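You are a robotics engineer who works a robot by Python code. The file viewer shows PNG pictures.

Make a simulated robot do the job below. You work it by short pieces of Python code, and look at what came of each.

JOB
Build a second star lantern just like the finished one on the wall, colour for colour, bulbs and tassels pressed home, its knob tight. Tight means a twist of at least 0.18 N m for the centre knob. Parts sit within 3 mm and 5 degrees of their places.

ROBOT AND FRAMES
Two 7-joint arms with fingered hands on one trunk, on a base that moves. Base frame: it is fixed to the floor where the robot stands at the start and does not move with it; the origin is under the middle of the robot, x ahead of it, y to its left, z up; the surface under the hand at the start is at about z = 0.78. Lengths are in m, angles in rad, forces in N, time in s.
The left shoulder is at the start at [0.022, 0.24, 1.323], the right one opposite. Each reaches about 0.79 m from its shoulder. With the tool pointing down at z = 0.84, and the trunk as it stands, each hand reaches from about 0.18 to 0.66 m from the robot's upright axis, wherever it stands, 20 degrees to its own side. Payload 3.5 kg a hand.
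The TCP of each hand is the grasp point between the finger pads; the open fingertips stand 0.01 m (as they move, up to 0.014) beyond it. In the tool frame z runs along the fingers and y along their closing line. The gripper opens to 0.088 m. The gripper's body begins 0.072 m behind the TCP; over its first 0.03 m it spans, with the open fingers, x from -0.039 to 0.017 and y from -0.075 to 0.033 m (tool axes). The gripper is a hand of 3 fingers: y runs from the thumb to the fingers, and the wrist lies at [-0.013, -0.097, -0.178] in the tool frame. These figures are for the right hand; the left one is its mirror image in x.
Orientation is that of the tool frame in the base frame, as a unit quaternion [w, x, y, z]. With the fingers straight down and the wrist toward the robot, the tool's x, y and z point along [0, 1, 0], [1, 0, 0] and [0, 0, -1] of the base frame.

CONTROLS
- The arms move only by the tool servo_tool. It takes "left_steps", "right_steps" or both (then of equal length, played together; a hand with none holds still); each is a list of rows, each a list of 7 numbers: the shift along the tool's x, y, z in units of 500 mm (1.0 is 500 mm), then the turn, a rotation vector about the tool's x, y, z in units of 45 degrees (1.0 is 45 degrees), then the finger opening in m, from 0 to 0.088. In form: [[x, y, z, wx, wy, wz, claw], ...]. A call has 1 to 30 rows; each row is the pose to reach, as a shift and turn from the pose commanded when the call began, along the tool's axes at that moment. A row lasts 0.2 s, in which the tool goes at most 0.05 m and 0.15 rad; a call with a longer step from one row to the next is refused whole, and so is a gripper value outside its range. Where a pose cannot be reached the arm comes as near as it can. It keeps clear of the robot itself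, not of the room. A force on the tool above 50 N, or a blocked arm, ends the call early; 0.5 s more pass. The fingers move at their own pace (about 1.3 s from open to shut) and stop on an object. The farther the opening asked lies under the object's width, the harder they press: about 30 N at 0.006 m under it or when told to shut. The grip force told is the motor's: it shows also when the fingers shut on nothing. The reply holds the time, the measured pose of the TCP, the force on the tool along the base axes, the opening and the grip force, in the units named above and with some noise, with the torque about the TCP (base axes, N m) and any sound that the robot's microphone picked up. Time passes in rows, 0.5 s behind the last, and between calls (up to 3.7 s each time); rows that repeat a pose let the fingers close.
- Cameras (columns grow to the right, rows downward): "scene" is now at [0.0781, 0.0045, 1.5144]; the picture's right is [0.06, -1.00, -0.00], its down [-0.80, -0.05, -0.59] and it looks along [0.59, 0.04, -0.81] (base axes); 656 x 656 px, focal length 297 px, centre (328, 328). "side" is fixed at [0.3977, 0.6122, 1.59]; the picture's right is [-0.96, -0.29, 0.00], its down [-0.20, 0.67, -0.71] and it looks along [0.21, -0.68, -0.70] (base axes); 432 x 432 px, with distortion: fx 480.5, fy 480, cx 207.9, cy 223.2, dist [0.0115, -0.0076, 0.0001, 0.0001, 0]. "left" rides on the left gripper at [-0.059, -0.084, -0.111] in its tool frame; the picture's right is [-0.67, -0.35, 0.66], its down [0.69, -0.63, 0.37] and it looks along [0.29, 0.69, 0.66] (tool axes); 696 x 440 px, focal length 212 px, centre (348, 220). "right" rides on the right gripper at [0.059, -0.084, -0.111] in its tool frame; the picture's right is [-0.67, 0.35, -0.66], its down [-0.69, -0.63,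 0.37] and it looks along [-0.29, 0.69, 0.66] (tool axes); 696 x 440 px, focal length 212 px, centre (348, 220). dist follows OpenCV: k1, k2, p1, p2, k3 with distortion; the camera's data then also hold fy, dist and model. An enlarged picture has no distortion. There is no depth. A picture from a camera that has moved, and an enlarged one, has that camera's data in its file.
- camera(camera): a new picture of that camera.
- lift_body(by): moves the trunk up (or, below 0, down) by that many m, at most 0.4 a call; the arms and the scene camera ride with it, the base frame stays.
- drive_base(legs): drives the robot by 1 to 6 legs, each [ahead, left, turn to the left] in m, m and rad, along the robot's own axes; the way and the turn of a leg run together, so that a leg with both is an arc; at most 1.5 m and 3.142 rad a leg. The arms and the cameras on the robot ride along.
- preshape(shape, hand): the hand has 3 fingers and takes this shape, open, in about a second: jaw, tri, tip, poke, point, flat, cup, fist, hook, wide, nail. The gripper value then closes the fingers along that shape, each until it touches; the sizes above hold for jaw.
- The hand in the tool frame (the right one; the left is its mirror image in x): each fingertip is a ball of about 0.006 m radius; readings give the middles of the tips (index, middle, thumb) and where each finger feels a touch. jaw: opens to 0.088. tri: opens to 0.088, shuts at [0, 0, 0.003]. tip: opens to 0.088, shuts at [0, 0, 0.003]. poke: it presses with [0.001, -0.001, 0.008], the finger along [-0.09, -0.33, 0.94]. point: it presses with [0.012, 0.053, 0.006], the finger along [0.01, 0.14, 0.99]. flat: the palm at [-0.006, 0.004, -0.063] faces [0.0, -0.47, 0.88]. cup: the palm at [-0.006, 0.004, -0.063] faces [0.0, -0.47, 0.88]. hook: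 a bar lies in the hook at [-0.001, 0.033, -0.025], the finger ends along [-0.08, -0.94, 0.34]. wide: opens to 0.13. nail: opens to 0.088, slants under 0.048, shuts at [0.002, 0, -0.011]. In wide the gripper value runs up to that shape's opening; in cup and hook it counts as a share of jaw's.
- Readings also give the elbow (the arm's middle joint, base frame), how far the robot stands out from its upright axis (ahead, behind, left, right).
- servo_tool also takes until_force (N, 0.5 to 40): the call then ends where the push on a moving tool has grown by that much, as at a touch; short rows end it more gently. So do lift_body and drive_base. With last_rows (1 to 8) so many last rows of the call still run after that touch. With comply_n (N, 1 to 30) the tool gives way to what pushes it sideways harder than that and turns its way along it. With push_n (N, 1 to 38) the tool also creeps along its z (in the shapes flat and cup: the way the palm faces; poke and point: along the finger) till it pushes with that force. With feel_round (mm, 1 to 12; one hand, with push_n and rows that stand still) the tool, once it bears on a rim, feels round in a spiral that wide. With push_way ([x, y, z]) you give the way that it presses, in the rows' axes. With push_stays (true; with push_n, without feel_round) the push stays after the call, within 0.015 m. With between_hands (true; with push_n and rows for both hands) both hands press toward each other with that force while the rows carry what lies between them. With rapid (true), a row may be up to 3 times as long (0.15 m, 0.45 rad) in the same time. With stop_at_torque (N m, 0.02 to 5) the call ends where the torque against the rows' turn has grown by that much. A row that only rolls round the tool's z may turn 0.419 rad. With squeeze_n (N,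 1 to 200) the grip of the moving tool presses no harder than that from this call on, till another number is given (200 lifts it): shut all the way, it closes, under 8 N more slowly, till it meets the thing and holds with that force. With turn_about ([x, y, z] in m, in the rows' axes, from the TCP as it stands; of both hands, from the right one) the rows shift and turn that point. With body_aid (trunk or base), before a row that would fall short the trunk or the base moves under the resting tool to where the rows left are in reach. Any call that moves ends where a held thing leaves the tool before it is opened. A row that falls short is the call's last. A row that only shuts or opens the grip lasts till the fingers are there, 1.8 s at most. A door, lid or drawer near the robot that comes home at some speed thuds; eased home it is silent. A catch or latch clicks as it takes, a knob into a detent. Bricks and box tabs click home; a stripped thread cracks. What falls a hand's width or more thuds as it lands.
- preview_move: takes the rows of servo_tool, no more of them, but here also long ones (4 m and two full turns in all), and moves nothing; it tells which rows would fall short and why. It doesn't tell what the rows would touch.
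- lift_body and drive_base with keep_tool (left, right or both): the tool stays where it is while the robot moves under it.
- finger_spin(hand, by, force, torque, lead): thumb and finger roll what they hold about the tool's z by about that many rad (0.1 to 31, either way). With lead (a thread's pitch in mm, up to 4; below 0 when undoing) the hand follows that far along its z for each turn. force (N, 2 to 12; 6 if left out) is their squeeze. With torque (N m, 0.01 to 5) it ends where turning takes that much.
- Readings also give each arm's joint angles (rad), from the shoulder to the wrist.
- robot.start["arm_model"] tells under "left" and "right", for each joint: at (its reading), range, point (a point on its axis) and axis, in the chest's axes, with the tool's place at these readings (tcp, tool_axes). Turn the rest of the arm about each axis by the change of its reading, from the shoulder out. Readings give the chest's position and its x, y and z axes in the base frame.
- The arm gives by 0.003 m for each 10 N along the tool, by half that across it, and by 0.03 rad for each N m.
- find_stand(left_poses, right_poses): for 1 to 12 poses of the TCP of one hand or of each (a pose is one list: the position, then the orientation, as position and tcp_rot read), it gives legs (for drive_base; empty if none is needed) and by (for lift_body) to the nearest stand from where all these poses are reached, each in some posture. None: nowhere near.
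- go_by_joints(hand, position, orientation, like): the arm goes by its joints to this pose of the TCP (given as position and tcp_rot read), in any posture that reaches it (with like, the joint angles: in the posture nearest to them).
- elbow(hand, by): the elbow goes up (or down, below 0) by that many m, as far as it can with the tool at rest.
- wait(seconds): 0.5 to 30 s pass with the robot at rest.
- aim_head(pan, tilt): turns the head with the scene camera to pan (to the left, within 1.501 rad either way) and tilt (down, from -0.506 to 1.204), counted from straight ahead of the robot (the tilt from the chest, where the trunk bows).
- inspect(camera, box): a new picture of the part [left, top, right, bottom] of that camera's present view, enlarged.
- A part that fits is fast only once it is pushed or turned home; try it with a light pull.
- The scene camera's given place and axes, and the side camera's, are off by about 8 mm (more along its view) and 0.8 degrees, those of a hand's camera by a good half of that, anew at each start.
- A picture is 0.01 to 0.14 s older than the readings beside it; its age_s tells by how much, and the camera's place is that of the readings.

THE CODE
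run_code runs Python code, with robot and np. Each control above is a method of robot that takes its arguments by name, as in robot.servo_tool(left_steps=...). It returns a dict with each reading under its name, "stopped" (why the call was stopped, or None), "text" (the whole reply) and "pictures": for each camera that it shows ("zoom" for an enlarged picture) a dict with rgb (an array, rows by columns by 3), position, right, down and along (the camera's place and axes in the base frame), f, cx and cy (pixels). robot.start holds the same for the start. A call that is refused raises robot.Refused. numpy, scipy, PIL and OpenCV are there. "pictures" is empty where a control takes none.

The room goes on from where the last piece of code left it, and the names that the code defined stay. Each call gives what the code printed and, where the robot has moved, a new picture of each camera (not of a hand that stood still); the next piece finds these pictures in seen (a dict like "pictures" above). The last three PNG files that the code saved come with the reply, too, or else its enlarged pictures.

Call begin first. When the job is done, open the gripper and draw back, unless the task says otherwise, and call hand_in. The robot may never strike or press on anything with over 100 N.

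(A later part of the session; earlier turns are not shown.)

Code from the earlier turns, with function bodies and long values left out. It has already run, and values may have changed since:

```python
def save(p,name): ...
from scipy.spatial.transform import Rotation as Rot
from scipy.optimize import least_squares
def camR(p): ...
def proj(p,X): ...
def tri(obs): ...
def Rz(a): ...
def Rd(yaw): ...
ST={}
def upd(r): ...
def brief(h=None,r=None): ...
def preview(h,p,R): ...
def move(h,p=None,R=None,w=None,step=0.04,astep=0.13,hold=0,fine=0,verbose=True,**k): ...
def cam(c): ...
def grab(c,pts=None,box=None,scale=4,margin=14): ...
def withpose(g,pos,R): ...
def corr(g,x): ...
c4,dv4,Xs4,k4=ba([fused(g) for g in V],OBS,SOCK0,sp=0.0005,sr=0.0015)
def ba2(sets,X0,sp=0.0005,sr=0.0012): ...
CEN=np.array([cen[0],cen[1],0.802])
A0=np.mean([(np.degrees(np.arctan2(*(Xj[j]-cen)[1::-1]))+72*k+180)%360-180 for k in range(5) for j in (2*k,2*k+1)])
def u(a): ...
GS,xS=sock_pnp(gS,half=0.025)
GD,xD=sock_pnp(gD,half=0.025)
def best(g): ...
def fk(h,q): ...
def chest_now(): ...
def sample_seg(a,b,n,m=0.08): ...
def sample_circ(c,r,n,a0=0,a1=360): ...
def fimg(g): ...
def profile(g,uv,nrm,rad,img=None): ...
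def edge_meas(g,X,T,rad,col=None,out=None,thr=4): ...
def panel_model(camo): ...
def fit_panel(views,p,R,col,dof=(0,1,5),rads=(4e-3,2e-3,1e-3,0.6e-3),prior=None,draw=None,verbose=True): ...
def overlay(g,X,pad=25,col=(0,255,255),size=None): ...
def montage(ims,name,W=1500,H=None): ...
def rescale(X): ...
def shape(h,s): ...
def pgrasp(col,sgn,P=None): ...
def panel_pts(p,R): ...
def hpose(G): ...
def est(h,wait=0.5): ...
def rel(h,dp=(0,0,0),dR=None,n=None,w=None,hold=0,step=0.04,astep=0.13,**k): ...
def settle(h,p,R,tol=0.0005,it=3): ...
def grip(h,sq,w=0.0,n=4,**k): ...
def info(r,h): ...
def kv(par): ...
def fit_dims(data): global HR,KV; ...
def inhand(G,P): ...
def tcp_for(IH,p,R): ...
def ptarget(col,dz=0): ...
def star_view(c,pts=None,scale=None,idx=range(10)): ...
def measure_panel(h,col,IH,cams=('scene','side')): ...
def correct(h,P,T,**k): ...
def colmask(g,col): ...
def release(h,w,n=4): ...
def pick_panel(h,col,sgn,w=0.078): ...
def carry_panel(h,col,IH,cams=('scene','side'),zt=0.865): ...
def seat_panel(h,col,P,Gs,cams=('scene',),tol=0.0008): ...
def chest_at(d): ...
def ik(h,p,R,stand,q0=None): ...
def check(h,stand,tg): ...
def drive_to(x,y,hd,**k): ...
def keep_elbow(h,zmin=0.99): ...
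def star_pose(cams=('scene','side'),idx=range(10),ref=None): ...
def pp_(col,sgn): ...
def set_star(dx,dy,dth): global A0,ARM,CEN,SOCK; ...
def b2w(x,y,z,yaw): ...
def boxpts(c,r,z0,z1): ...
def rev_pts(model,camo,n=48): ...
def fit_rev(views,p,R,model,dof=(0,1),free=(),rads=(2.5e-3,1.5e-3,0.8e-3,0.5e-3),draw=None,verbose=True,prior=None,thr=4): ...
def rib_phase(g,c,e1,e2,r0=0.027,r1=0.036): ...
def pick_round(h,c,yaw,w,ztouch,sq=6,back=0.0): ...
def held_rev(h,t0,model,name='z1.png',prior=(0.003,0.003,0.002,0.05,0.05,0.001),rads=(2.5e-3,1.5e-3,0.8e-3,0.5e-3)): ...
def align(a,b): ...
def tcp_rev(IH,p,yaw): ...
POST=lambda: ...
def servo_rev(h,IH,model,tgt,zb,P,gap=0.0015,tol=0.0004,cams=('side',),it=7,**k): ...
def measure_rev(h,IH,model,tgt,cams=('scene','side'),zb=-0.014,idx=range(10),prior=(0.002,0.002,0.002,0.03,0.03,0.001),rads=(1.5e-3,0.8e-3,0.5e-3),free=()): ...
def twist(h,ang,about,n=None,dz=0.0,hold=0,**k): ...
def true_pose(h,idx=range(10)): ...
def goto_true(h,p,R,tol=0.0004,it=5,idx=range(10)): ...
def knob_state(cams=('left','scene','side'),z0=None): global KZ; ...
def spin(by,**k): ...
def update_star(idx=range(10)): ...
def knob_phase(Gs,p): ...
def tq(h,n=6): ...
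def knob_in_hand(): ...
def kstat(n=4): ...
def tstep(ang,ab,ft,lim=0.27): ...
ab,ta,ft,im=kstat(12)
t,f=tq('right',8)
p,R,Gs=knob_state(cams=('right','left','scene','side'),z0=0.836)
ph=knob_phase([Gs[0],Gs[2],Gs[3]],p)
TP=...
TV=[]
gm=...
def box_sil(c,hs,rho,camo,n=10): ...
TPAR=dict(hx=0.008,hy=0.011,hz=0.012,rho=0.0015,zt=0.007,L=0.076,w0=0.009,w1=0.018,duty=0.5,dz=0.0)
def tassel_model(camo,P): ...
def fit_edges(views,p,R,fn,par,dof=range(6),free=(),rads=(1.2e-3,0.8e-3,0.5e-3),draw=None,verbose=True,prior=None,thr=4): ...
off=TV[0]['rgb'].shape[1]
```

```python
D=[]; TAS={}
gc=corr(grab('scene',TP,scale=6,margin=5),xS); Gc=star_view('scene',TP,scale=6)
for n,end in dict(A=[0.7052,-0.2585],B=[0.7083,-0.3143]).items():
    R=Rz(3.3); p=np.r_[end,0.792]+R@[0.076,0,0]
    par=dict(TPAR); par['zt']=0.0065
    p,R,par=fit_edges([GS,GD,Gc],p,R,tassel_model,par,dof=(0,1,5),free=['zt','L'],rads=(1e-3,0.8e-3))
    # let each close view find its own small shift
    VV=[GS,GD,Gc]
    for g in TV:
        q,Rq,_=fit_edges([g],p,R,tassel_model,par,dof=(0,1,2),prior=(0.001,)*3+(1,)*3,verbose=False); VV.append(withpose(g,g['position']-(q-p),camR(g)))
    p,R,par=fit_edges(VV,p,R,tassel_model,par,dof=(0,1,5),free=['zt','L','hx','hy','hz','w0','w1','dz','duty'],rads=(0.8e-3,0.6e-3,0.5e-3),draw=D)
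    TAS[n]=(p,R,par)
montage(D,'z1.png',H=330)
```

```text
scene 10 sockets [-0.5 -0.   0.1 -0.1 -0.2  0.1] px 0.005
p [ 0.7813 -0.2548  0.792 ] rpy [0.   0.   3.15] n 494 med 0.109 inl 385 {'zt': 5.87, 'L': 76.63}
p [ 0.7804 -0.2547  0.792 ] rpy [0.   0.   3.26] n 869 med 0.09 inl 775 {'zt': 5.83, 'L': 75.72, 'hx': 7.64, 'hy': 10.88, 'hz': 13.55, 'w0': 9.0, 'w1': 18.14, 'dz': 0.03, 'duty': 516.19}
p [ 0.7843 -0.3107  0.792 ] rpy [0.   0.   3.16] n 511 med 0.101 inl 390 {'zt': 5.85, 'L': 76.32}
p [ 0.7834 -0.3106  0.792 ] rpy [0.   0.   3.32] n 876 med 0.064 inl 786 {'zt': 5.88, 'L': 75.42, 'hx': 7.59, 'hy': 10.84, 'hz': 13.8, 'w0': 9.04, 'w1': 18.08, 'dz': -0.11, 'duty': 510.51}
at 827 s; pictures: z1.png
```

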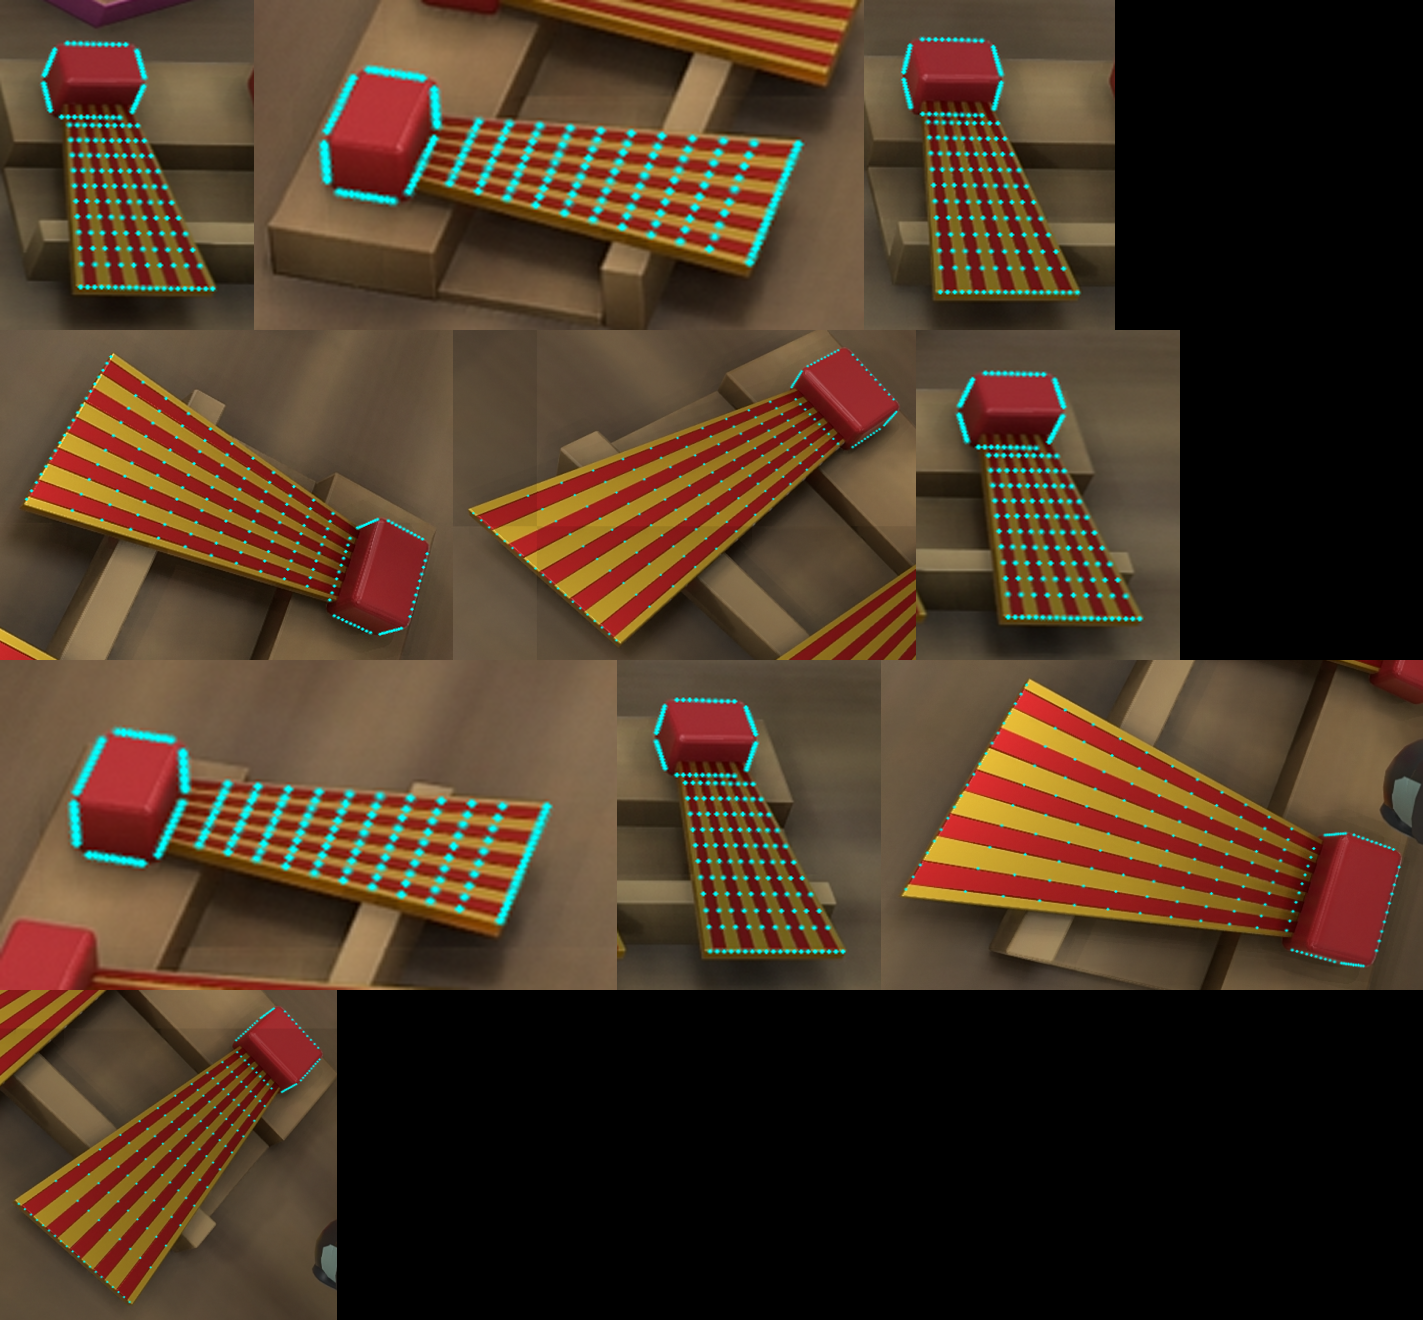

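```python
TPAR.update(hx=0.0077,hy=0.0109,hz=0.0137,zt=0.00585,L=0.0756,w0=0.009,w1=0.0181,duty=0.512)
def block_model(camo,P):
    X=[];T=[]
    for sg in(-1,1):
        x,t=sample_circ([0,sg*P['s'],0],P['r'],20); X+=[x];T+=[t]
    c=[[P['x1'],P['hy'],0],[P['x0'],P['hy'],0],[P['x0'],-P['hy'],0],[P['x1'],-P['hy'],0]]
    for i in range(4):
        x,t=sample_seg(c[i],c[(i+1)%4],12); X+=[x];T+=[t]
    return np.vstack(X),np.vstack(T)
BPAR=dict(s=0.0045,r=0.002,x0=-0.010,x1=0.010,hy=0.012)
# in the star's own frame, from the first survey
def s2w(q): return np.r_[CEN[:2],0]+Rz(A0)@np.array(q)
BL={}; D=[]
c0=np.array([0.5701,-0.1794,0])
for n,q in dict(L=[0.4213,-0.0848,0.7986],R=[0.4338,-0.2918,0.7986]).items():
    q=np.r_[c0[:2]+(np.array(q[:2])-Xs4.mean(0)[:2])*0.9945,0.7986]
    p,R,par=fit_edges([GS,GD],q,Rz(3.295),block_model,BPAR,dof=(0,1,2),free=['s','r','x0','x1','hy'],draw=D)
    BL[n]=Rz(-3.295)@(p-c0); print(BL[n])
montage(D,'z1.png',H=330)
st=(*ST['robot x, y, heading'][:2],np.degrees(ST['robot x, y, heading'][2]),-0.165)
tgT={n:(s2w(BL[n])+[0,0,0.011],Rd(92)) for n in BL}
check('right',st,tgT)
for n in tgT: preview('right',*tgT[n])
```

```text
p [ 0.4223 -0.0847  0.7985] rpy [0.  0.  3.3] n 176 med 0.095 inl 151 {'s': 4.49, 'r': 1.83, 'x0': -10.06, 'x1': 9.81, 'hy': 11.9}
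[-0.1421  0.1031  0.7985]
p [ 0.4344 -0.2906  0.7982] rpy [0.  0.  3.3] n 164 med 0.076 inl 150 {'s': 4.52, 'r': 1.85, 'x0': -10.08, 'x1': 9.75, 'hy': 12.44}
[-0.1419 -0.1032  0.7982]
stand (0.0531, -0.1479, np.float64(32.83048166099617), -0.165)
   L err 0.0078 [ 0.26  0.17 -0.    2.45  1.74 -2.53  0.54] elb [ 0.31 -0.32  0.78]
   R err 0.0118 [-0.4   2.51 -0.6   2.45  1.07  0.66 -0.27] elb [ 0.46 -0.41  1.27]
every row is in reach
right fingertips at the last pose, as now bent (base frame): [[0.416, -0.05, 0.807], [0.43, -0.049, 0.808], [0.425, -0.112, 0.808]]
every row is in reach
right fingertips at the last pose, as now bent (base frame): [[0.423, -0.256, 0.807], [0.437, -0.256, 0.808], [0.432, -0.318, 0.808]]
at 827 s; pictures: scene, side, z1.png
```

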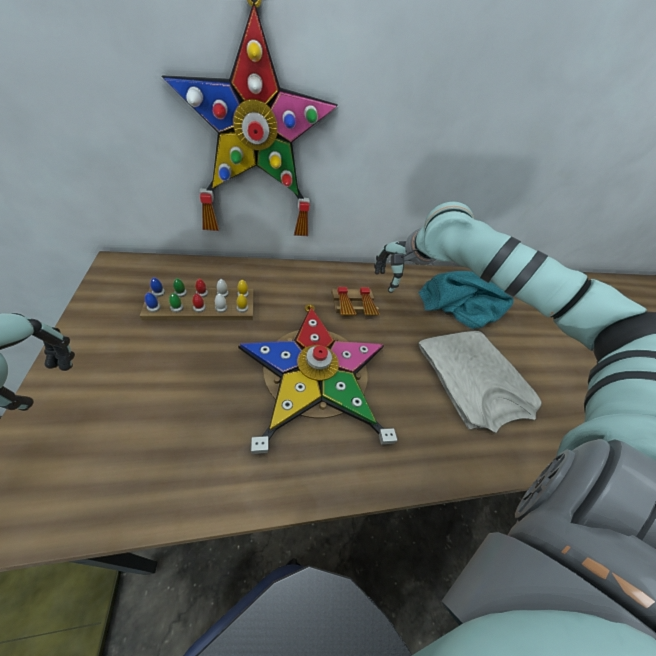

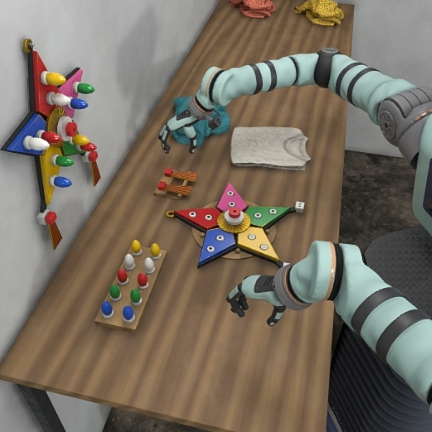

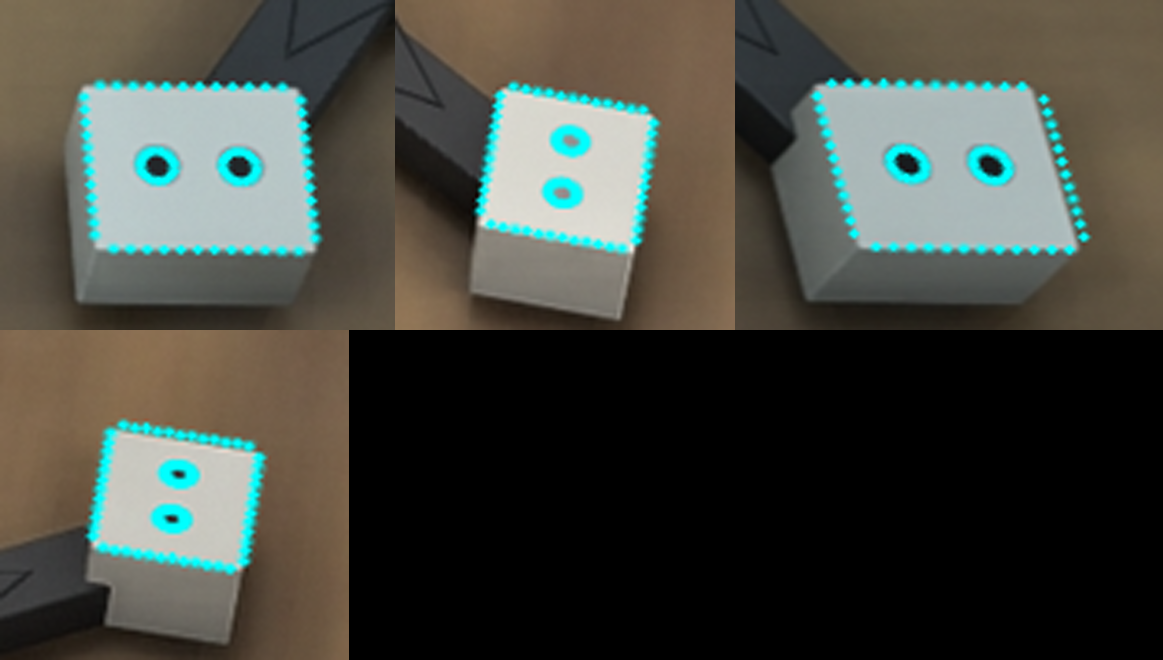

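```python
BL={'L':np.array([-0.142,0.10315,0.798]),'R':np.array([-0.142,-0.10315,0.798])}
def tas_pts(p,R): return np.array([[x,y,z] for x in(0.009,-0.077) for y in(-0.019,0.019) for z in(-0.008,0.015)])@R.T+p
def tas_view(h,p,R,dof=(0,1,5),prior=None,name='z1.png',rads=(0.9e-3,0.8e-3,0.5e-3)):
    G=best(grab(h,tas_pts(p,R),scale=4,margin=8)); D=[]
    # coarse first on the head and the fan's end, which have no repeats
    def coarse(camo,P):
        X,T=tassel_model(camo,P); k=np.r_[np.arange(len(X)-120),np.arange(len(X)-20,len(X))]; X,T=X[k],T[k]
        for sg in(-1,1):
            x,t=sample_seg([-0.008,sg*P['w0'],P['zt']],[-P['L'],sg*P['w1'],P['zt']],10,m=0.3); X=np.vstack([X,x]);T=np.vstack([T,t])
        return X,T
    p1,R1,_=fit_edges([G],p,R,coarse,TPAR,dof=[d for d in dof if d in(0,1,5)],rads=(2.5e-3,1.2e-3),verbose=False,prior=(0.002,)*3+(0.02,)*3)
    best_=None
    for p0,R0 in((p,R),(p1,R1)):
        q,Rq,_=fit_edges([G],p0,R0,tassel_model,TPAR,dof=dof,rads=rads,prior=prior,verbose=False)
        X,T=tassel_model(Rq.T@(G['position']-q),TPAR); sc=G['f']/((q-G['position'])@np.array(G['along'])); uv,n,ok=edge_meas(G,X@Rq.T+q,T@Rq.T,3)
        s=(ok&(np.abs(((proj(G,X@Rq.T+q)-uv)*n).sum(1))/sc<0.00025)); s=s[:-120].sum()*2+s[-120:].sum()
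        if best_ is None or s>best_[0]: best_=(s,q,Rq)
    q,Rq,_=fit_edges([G],best_[1],best_[2],tassel_model,TPAR,dof=dof,rads=(0.5e-3,),prior=prior,draw=D); montage(D,name); return G,(q,Rq)
def pick_tassel(n):
    p,R,_=TAS[n]; gp=p+[0,0,0.0105]; Rt=Rd(93.3)
    move('right',gp+[0,0,0.035],Rt,w=0.036,hold=3); keep_elbow('right',0.98); settle('right',gp+[0,0,0.016],Rt,tol=0.0007,it=2)
    r=rel('right',[0,0,-0.015],n=8,until_force=2.0); print(r['stopped'])
    for i in range(3):
        upd(robot.wait(seconds=0.5)); G,P=tas_view('right',p,R); pe,Re=hpose(G); e=P[0]+[0,0,0.0105]-pe; print('off',e*1000)
        if np.linalg.norm(e[:2])<0.0007 and abs(e[2])<0.001: break
        rel('right',0.75*e,n=2,until_force=2.5)
    grip('right',8); upd(robot.wait(seconds=0.5))
    G,P=tas_view('right',p,R,dof=range(6),prior=(0.002,)*3+(0.03,)*3); print('in hand',inhand(G,P)[0]); return G,P
shape('right','tip')
move('right',[0.76,-0.29,0.86],Rd(93.3),w=0.036)
G,P=pick_tassel('A'); IH=inhand(G,P)
r=rel('right',[0,0,0.003],n=4,hold=2,until_force=6); brief('right'); info(r,'right'); upd(robot.wait(seconds=1))
pe,Re=est('right'); G,P=tas_view('right',pe+Re@IH[0],Re@IH[1],dof=range(6),prior=(0.002,)*3+(0.05,)*3); print(inhand(G,P)[0])
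```

```text
move err 0.0016 0.009 right p [ 0.7606 -0.2887  0.8607] rpy [ 0.5 -0.1 93.6] F [-0.1, 0.3, 0.6] w 0.0364 g 0.1 elb [0.5012, -0.4574, 0.9967] stop None
move err 0.0035 0.007 right p [ 0.7794 -0.258   0.8382] rpy [ 0.1  0.3 93.2] F [-0.4, -0.6, 0.1] w 0.0364 g 0.1 elb [0.5178, -0.4258, 0.9839] stop None
settle right [-0.8 -1.1  0.6] 0.0064
None
p [ 0.7802 -0.2545  0.792 ] rpy [0.   0.   3.18] n 170 med 0.099 inl 156 {}
off [ 0.1464 -1.082  -1.1951]
p [ 0.7803 -0.2546  0.792 ] rpy [0.  0.  3.2] n 168 med 0.081 inl 154 {}
off [-0.4768 -0.0105 -0.1074]
grip 0.0199 8.0 [[0.0012, 0.0145, 0.003], [-0.0068, -0.0034, -0.0447], [0.0, -0.0158, 0.0013]] [0.3, -0.6, 0.6] ['right_touch: [[0.0004, 0.0105, 0.0032], -, [0.0002, -0.0112, 0.0021]]', 'stops so far: 1']
p [ 0.7796 -0.2544  0.792 ] rpy [ 0.53 -0.02  5.34] n 163 med 0.098 inl 152 {}
in hand [0.0009 0.0001 0.0104]
right p [ 0.7805 -0.2541  0.8045] rpy [-0.2 -0.2 93.3] F [0.8, 1.5, -1.1] w 0.0196 g 8.1 elb [0.515, -0.418, 0.9707] stop None
['right_mean force: [0.49, -0.1, 0.14]', 'right_touch: [[0.0008, 0.0118, 0.003], -, [-0.0001, -0.0113, 0.0026]]']
p [ 0.7795 -0.2539  0.7936] rpy [ 0.7 -2.8  4.5] n 162 med 0.091 inl 158 {}
[0.0006 0.0002 0.0105]
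at 843 s; pictures: scene, right, side, z1.png
```

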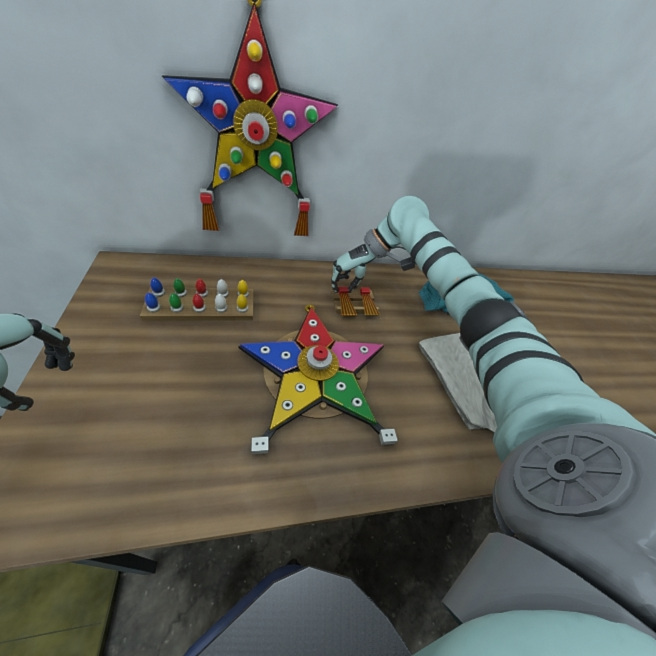

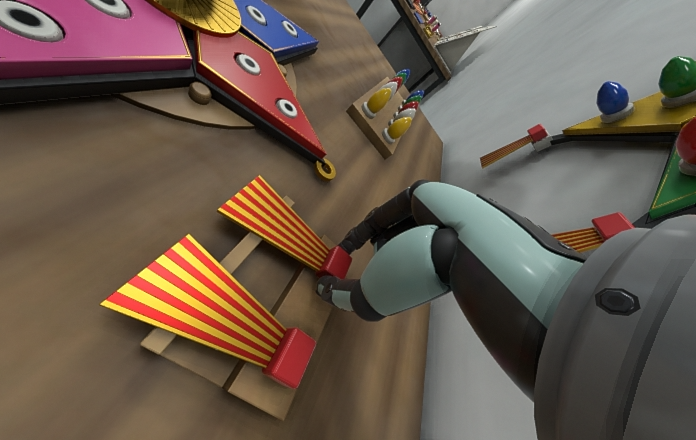

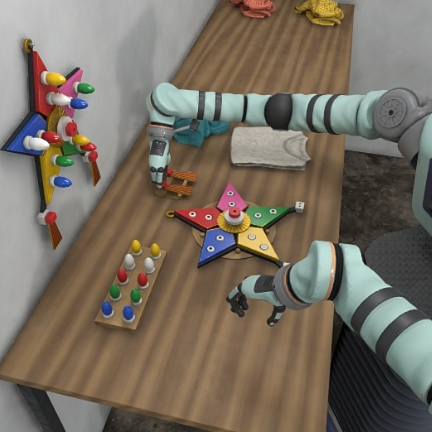

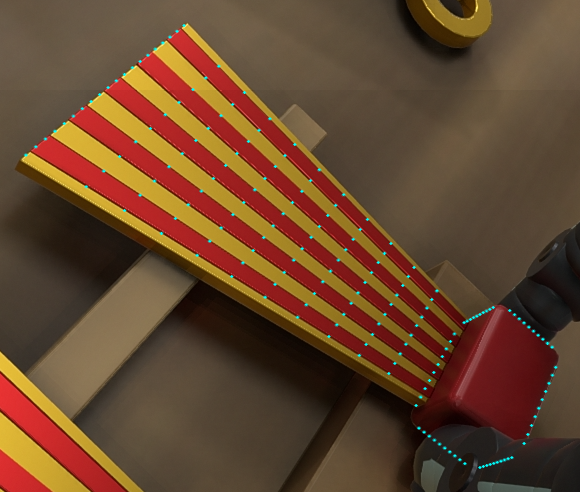

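```python
import inspect as _i
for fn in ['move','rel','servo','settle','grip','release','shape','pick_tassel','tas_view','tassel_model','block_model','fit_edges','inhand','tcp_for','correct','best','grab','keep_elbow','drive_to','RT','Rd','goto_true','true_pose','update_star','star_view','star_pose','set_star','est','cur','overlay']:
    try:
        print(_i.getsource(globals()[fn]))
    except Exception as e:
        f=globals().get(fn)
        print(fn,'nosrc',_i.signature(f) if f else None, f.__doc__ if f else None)
print(TPAR,BPAR,TAS,BL)
print(brief('right'));print(brief('left'))
```

```text
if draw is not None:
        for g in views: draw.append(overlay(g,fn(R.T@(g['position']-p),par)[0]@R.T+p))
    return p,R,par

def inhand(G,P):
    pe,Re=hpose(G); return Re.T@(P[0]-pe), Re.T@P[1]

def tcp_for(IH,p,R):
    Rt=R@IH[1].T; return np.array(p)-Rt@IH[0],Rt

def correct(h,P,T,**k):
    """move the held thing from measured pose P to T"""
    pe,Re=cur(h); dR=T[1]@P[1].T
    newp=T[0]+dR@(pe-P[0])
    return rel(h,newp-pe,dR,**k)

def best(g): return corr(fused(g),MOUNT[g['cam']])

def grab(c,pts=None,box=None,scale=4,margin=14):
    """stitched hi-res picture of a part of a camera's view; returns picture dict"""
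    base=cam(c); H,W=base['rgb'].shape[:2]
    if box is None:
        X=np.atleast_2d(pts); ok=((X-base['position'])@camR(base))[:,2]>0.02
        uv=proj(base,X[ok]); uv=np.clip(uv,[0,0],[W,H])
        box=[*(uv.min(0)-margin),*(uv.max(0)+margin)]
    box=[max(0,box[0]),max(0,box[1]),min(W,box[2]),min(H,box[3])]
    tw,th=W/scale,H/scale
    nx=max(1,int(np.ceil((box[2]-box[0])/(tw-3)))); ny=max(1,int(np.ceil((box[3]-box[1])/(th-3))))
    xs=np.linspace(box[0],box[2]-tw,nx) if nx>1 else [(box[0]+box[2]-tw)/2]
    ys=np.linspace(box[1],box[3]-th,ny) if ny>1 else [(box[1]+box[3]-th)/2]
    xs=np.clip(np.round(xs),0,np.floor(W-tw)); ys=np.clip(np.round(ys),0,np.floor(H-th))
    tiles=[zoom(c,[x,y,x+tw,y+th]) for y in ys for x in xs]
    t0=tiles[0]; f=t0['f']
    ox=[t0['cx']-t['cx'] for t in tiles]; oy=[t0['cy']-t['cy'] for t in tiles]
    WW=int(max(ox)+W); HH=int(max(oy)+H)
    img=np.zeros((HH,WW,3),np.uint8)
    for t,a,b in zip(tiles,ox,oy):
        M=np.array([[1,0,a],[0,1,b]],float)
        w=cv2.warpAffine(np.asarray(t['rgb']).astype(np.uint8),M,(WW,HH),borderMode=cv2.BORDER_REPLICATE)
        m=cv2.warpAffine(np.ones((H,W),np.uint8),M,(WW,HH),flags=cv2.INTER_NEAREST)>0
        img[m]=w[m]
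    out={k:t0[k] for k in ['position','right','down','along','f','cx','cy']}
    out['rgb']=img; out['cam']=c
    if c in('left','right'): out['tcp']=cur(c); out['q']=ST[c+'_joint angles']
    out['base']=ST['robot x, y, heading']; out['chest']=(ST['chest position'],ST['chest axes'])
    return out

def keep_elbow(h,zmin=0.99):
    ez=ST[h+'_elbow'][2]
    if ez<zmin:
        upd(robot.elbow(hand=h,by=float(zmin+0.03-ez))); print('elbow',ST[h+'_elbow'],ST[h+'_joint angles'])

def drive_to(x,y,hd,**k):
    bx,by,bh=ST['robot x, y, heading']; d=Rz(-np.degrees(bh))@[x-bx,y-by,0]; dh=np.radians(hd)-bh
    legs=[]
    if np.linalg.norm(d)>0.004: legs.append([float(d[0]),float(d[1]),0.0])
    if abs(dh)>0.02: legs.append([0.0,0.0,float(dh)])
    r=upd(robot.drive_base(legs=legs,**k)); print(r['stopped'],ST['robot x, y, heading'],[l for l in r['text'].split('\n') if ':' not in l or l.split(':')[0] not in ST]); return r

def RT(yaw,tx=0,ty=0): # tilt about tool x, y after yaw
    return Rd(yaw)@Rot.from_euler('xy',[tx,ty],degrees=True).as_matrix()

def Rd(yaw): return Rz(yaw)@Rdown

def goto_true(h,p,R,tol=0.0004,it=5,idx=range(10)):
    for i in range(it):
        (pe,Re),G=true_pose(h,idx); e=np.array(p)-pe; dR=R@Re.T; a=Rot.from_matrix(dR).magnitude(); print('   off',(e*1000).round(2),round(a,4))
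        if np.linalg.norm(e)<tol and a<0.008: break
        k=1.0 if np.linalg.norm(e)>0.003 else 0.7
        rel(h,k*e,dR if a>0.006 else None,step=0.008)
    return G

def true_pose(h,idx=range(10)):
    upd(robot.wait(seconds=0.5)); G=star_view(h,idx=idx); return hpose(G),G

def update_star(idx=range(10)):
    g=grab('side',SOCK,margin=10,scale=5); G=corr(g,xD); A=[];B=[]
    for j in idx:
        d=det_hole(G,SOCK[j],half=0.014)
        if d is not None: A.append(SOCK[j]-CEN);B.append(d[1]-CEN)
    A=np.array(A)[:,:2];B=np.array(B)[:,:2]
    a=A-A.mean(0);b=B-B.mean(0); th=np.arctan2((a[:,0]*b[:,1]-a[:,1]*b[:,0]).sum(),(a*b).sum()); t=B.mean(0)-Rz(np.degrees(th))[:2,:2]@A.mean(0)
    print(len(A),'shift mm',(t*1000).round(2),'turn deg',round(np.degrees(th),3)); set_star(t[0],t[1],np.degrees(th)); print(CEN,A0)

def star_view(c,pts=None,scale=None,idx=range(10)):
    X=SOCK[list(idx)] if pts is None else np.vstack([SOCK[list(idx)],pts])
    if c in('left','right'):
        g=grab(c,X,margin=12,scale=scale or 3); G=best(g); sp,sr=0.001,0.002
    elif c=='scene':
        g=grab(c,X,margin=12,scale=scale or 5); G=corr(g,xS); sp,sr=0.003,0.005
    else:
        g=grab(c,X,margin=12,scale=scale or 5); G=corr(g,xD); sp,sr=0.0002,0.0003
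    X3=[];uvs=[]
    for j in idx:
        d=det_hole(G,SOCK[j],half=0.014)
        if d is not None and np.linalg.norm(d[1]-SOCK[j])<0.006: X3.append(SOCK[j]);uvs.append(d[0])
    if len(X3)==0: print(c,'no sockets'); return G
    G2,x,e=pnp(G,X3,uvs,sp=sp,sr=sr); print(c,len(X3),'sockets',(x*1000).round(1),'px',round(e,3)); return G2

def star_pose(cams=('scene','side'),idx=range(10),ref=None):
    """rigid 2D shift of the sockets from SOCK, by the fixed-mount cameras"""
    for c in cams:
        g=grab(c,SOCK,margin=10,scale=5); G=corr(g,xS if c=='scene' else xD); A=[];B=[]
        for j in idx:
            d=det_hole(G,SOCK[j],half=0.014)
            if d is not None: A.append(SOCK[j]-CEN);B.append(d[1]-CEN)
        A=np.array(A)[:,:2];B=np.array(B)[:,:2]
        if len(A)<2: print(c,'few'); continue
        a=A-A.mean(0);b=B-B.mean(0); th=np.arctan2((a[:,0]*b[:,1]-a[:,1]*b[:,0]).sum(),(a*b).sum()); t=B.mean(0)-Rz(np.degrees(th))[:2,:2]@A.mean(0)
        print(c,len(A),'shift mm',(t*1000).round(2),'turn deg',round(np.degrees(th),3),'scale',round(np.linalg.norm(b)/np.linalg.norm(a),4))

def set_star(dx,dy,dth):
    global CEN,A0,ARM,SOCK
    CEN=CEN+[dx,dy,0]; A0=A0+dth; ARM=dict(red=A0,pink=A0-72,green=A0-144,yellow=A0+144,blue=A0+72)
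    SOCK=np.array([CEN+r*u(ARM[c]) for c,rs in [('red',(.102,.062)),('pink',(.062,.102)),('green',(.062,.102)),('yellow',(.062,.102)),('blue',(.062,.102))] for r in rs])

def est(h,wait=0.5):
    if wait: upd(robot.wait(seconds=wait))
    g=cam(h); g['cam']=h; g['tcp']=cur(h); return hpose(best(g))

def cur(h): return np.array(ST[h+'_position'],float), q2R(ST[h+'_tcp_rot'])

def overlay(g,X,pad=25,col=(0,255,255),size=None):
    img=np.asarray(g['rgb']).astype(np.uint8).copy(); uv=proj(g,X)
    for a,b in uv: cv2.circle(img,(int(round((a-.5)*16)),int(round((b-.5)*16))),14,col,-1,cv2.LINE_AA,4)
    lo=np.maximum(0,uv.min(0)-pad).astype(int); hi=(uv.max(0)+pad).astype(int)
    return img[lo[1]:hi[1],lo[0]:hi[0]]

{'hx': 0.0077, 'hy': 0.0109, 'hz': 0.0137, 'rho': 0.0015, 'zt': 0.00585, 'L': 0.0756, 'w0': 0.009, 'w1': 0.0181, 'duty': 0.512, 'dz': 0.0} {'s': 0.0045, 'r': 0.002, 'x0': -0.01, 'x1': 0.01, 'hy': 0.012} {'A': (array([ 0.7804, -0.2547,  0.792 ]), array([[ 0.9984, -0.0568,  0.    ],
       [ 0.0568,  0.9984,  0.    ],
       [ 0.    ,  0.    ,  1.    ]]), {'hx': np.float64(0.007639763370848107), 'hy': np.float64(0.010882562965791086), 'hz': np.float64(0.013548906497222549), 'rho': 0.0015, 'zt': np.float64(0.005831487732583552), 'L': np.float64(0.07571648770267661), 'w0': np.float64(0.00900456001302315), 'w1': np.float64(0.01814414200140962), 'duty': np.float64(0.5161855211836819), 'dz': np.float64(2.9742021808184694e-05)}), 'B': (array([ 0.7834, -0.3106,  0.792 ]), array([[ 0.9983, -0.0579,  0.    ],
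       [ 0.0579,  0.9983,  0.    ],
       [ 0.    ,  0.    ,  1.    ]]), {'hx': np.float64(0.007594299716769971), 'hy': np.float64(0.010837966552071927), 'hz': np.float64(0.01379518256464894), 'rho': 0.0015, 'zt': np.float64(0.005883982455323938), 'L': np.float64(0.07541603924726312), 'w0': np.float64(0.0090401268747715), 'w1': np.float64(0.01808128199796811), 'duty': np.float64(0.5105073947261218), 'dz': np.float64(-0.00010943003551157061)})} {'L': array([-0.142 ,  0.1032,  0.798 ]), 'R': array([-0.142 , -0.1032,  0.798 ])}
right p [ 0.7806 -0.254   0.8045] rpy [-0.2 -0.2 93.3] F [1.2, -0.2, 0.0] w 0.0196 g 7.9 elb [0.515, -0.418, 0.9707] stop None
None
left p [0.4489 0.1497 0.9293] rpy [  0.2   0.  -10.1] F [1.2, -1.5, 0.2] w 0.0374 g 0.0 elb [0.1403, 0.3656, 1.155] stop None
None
at 843 s; pictures: none, as the robot has not moved
```

```python
montage([np.asarray(cam('scene')['rgb']),np.asarray(cam('side')['rgb']),np.asarray(cam('right')['rgb'])],'now.png',656)
```

```text
at 843 s; pictures: now.png
```

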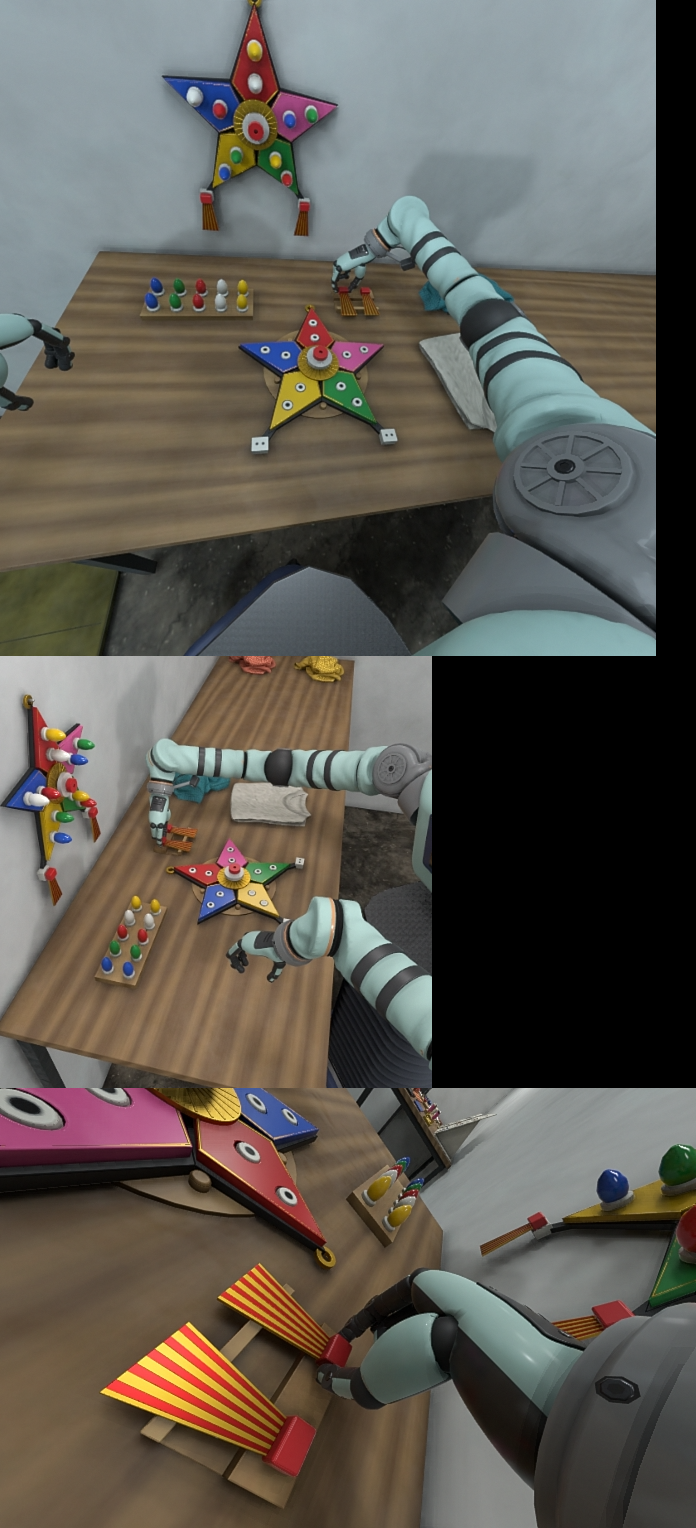

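```python
upd(robot.wait(seconds=0.5))
G,P=tas_view('right',P[0],P[1],dof=range(6),prior=(0.002,)*3+(0.05,)*3); print(inhand(G,P), hpose(G)[0])
print(ST['right_fingertips'])
r=rel('right',[0,0,0.002],n=2,hold=2,squeeze_n=8); upd(robot.wait(seconds=0.5)); brief('right')
G,P=tas_view('right',P[0]+[0,0,0.002],P[1],dof=range(6),prior=(0.002,)*3+(0.05,)*3,name='z2.png',rads=(1.2e-3,0.8e-3,0.5e-3)); print(inhand(G,P), hpose(G)[0])
g=grab('side',tas_pts(*P),scale=6,margin=10); g2=grab('scene',tas_pts(*P),scale=6,margin=10); g3=grab('left',tas_pts(*P),scale=6,margin=10)
montage([g['rgb'],g2['rgb'],g3['rgb']],'z3.png',H=440)
```

```text
p [ 0.7795 -0.2539  0.7936] rpy [ 0.69 -2.81  4.49] n 161 med 0.091 inl 159 {}
(array([0.0006, 0.0002, 0.0105]), array([[-0.9987,  0.0225,  0.0449],
       [ 0.0221,  0.9997, -0.0093],
       [-0.0451, -0.0083, -0.9989]])) [ 0.78   -0.2542  0.8042]
[[0.0012, 0.0145, 0.003], [-0.0067, -0.0026, -0.0489], [0.0, -0.0158, 0.0013]]
right p [ 0.7811 -0.2534  0.8071] rpy [-0.2 -0.3 93.2] F [-0.2, 0.4, -0.2] w 0.0196 g 8.1 elb [0.515, -0.418, 0.9707] stop None
p [ 0.7796 -0.2542  0.7959] rpy [ 0.84 -4.4   4.29] n 160 med 0.083 inl 155 {}
(array([0.0005, 0.0003, 0.0105]), array([[-0.9972,  0.0201,  0.0724],
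       [ 0.0193,  0.9997, -0.0119],
       [-0.0726, -0.0105, -0.9973]])) [ 0.7801 -0.2545  0.8064]
at 845 s; pictures: scene, side, z1.png, z2.png, z3.png
```

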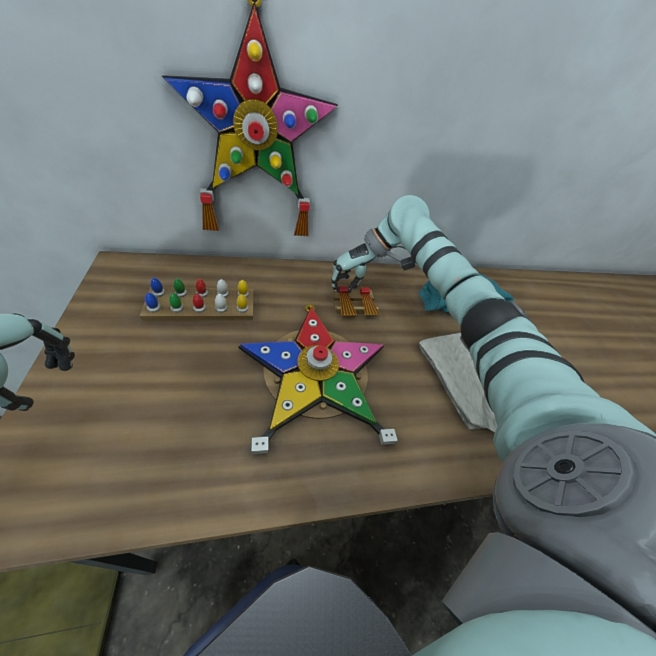

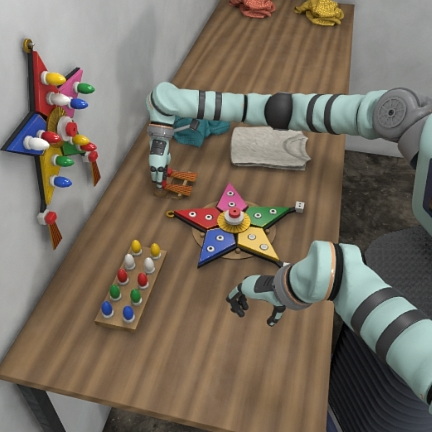

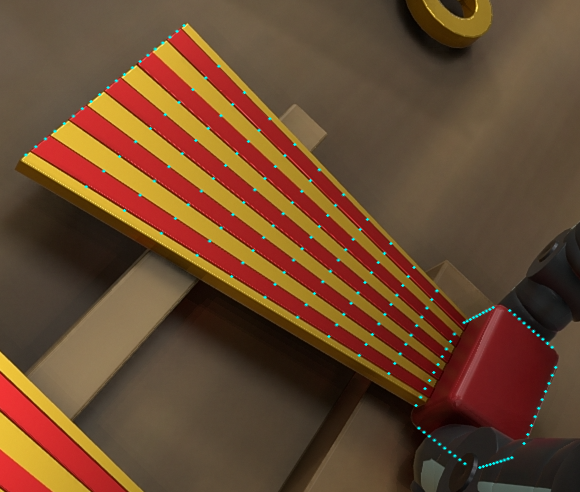

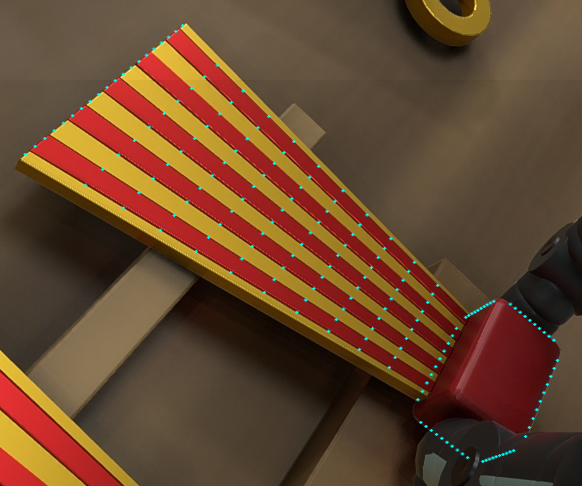

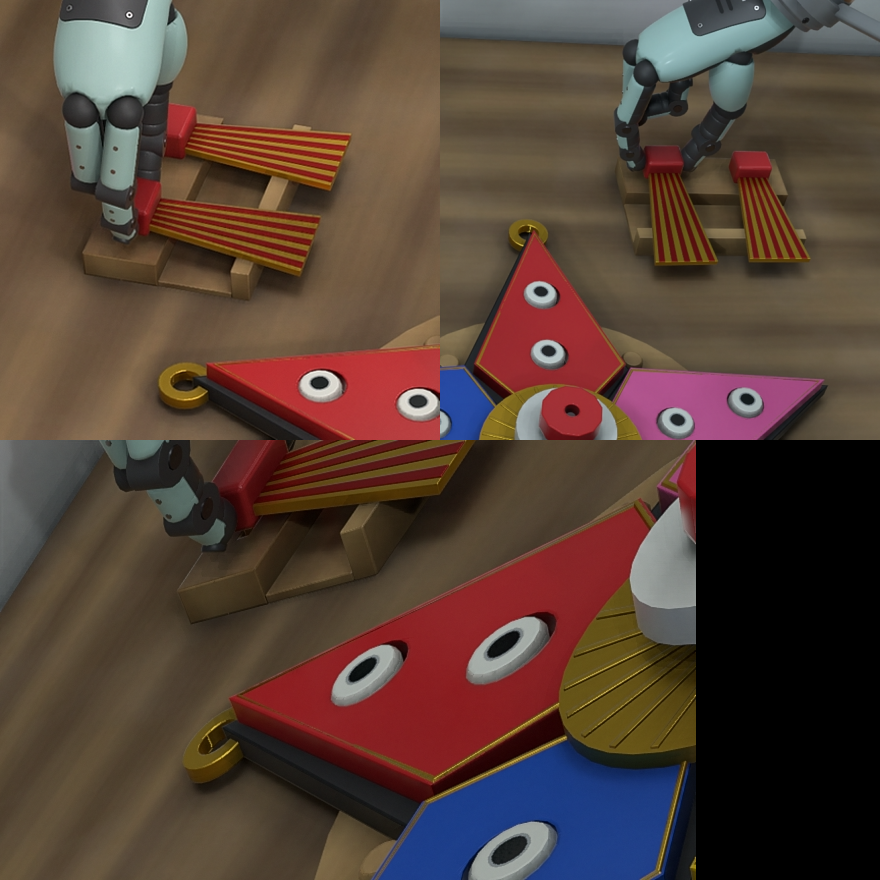

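```python
upd(robot.wait(seconds=3))
G,P=tas_view('right',P[0],P[1],dof=range(6),prior=(0.002,)*3+(0.05,)*3)
grip('right',14)
G,P=tas_view('right',P[0],P[1],dof=range(6),prior=(0.002,)*3+(0.05,)*3); print(inhand(G,P)[0], hpose(G)[0])
r=rel('right',[0,0,0.002],n=2,hold=2); upd(robot.wait(seconds=0.5)); brief('right')
G,P=tas_view('right',P[0]+[0,0,0.002],P[1],dof=range(6),prior=(0.002,)*3+(0.05,)*3,name='z2.png',rads=(1.2e-3,0.8e-3,0.5e-3)); print(inhand(G,P), hpose(G)[0])
g=grab('side',tas_pts(*P),scale=6,margin=10); g3=grab('left',tas_pts(*P),scale=6,margin=10)
montage([g['rgb'],g3['rgb']],'z3.png',H=440)
```

```text
p [ 0.7795 -0.2542  0.7958] rpy [ 0.68 -4.5   2.76] n 164 med 0.095 inl 158 {}
grip 0.0168 14.1 [[-0.0004, 0.0138, 0.0033], [-0.0076, -0.0025, -0.0498], [0.001, -0.0147, 0.0023]] [1.2, 0.1, 0.5] ['right_touch: [[-0.0002, 0.0117, 0.0028], -, [0.002, -0.0112, 0.0017]]', 'stops so far: 1']
p [ 0.7796 -0.2541  0.7958] rpy [ 0.99 -4.31  1.03] n 161 med 0.091 inl 157 {}
[0.0004 0.0002 0.0107] [ 0.78   -0.2544  0.8064]
right p [ 0.7818 -0.2547  0.8082] rpy [-0.2 -0.3 93.2] F [0.1, -0.4, -1.3] w 0.0179 g 14.4 elb [0.5132, -0.4181, 0.973] stop None
p [ 0.781  -0.2543  0.7981] rpy [-0.37 -2.94  3.6 ] n 159 med 0.085 inl 155 {}
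(array([-0.0001,  0.0002,  0.0104]), array([[-0.9988,  0.0077,  0.0479],
       [ 0.0082,  0.9999,  0.0105],
       [-0.0479,  0.0109, -0.9988]])) [ 0.7808 -0.2545  0.8085]
at 850 s; pictures: scene, side, z1.png, z2.png, z3.png
```

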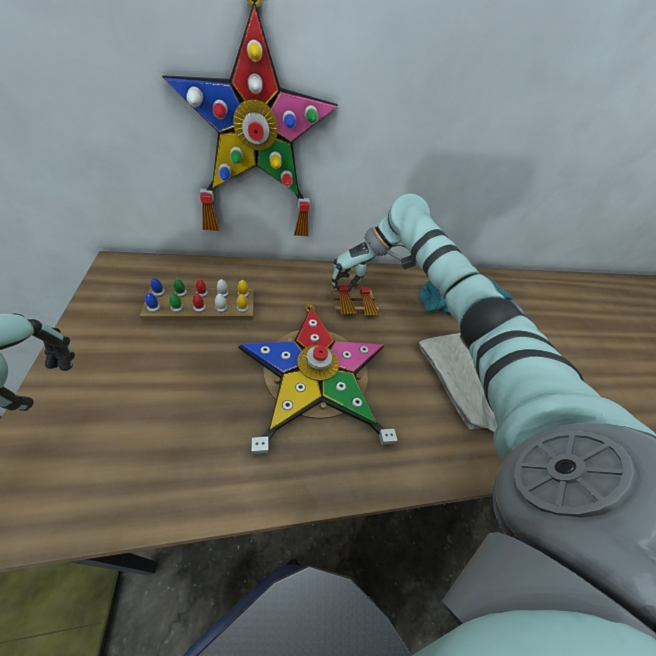

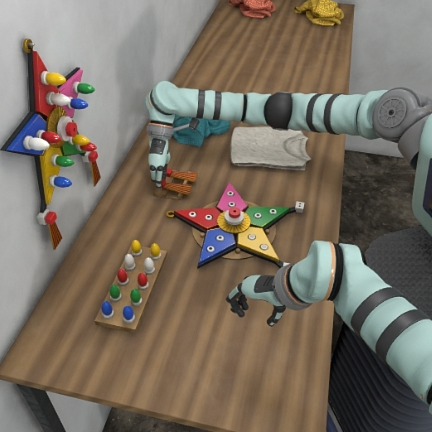

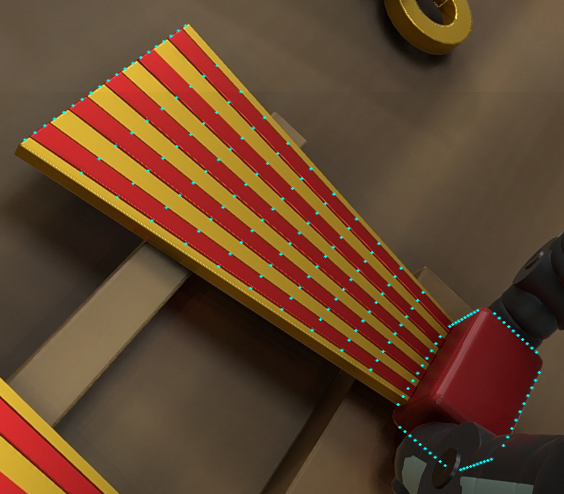

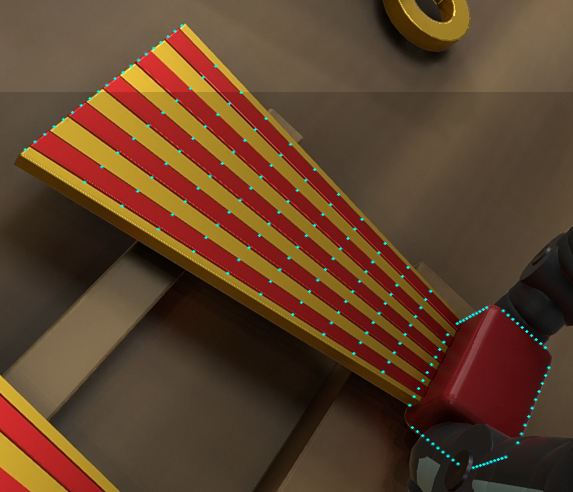

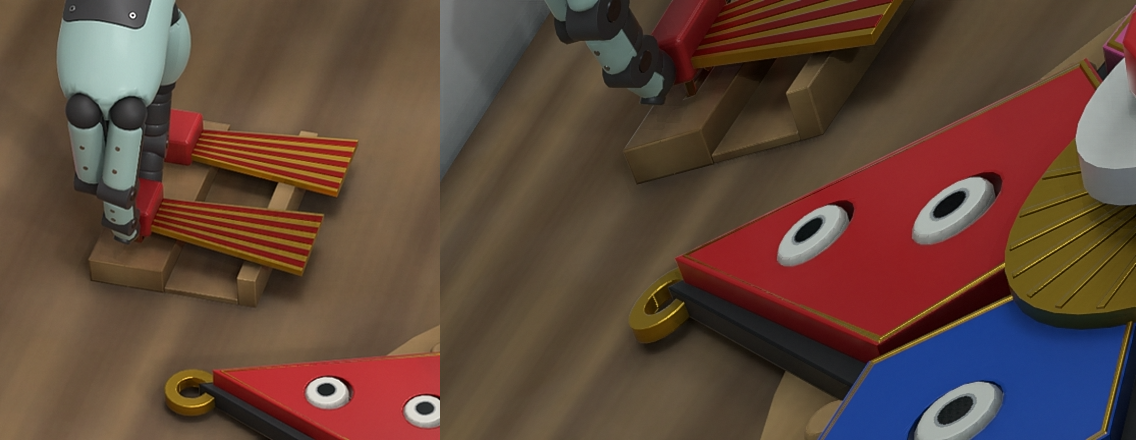

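```python
for i in range(3):
    r=rel('right',[-0.0002,0,0.0025],n=2,hold=2); upd(robot.wait(seconds=1.0)); brief('right')
    G,P=tas_view('right',P[0]+[0,0,0.0025],P[1],dof=range(6),prior=(0.002,)*3+(0.05,)*3,name='z2.png',rads=(1.5e-3,0.8e-3,0.5e-3)); print(inhand(G,P)[0], hpose(G)[0], ST['right_fingertips'])
    if Rot.from_matrix(P[1]).as_euler('xyz',degrees=True)[1]<-7: break
g=grab('side',tas_pts(*P),scale=6,margin=10); g3=grab('left',tas_pts(*P),scale=6,margin=10)
montage([g['rgb'],g3['rgb']],'z3.png',H=440)
```

```text
right p [ 0.7803 -0.2549  0.8113] rpy [-0.2 -0.3 93.2] F [-0.8, 0.5, -0.6] w 0.0179 g 14.0 elb [0.5154, -0.4177, 0.9727] stop None
p [ 0.781  -0.2544  0.8008] rpy [-0.25 -3.03  3.68] n 159 med 0.091 inl 156 {}
[-0.0001  0.0002  0.0104] [ 0.7808 -0.2546  0.8112] [[-0.0004, 0.0138, 0.0033], [-0.0076, -0.0025, -0.0498], [-0.0009, -0.0144, 0.0025]]
right p [ 0.78   -0.2547  0.8133] rpy [-0.2 -0.3 93.2] F [1.2, 0.5, 0.7] w 0.0179 g 14.1 elb [0.5164, -0.4168, 0.9732] stop None
p [ 0.7797 -0.2548  0.8026] rpy [-0.39 -3.01  3.7 ] n 160 med 0.092 inl 158 {}
[-0.0001  0.0002  0.0104] [ 0.7796 -0.2551  0.813 ] [[-0.0004, 0.0138, 0.0033], [-0.0076, -0.0025, -0.0498], [-0.0009, -0.0144, 0.0025]]
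right p [ 0.7797 -0.2537  0.8159] rpy [-0.2 -0.3 93.2] F [-0.4, -0.3, -0.6] w 0.0179 g 14.1 elb [0.5148, -0.4207, 0.9753] stop None
p [ 0.7793 -0.2546  0.8062] rpy [-0.39 -3.01  3.66] n 158 med 0.097 inl 157 {}
[-0.0001  0.0002  0.0104] [ 0.7791 -0.2548  0.8166] [[-0.0004, 0.0138, 0.0033], [-0.0076, -0.0025, -0.0498], [-0.0009, -0.0144, 0.0025]]
at 856 s; pictures: scene, right, side, z2.png, z3.png
```

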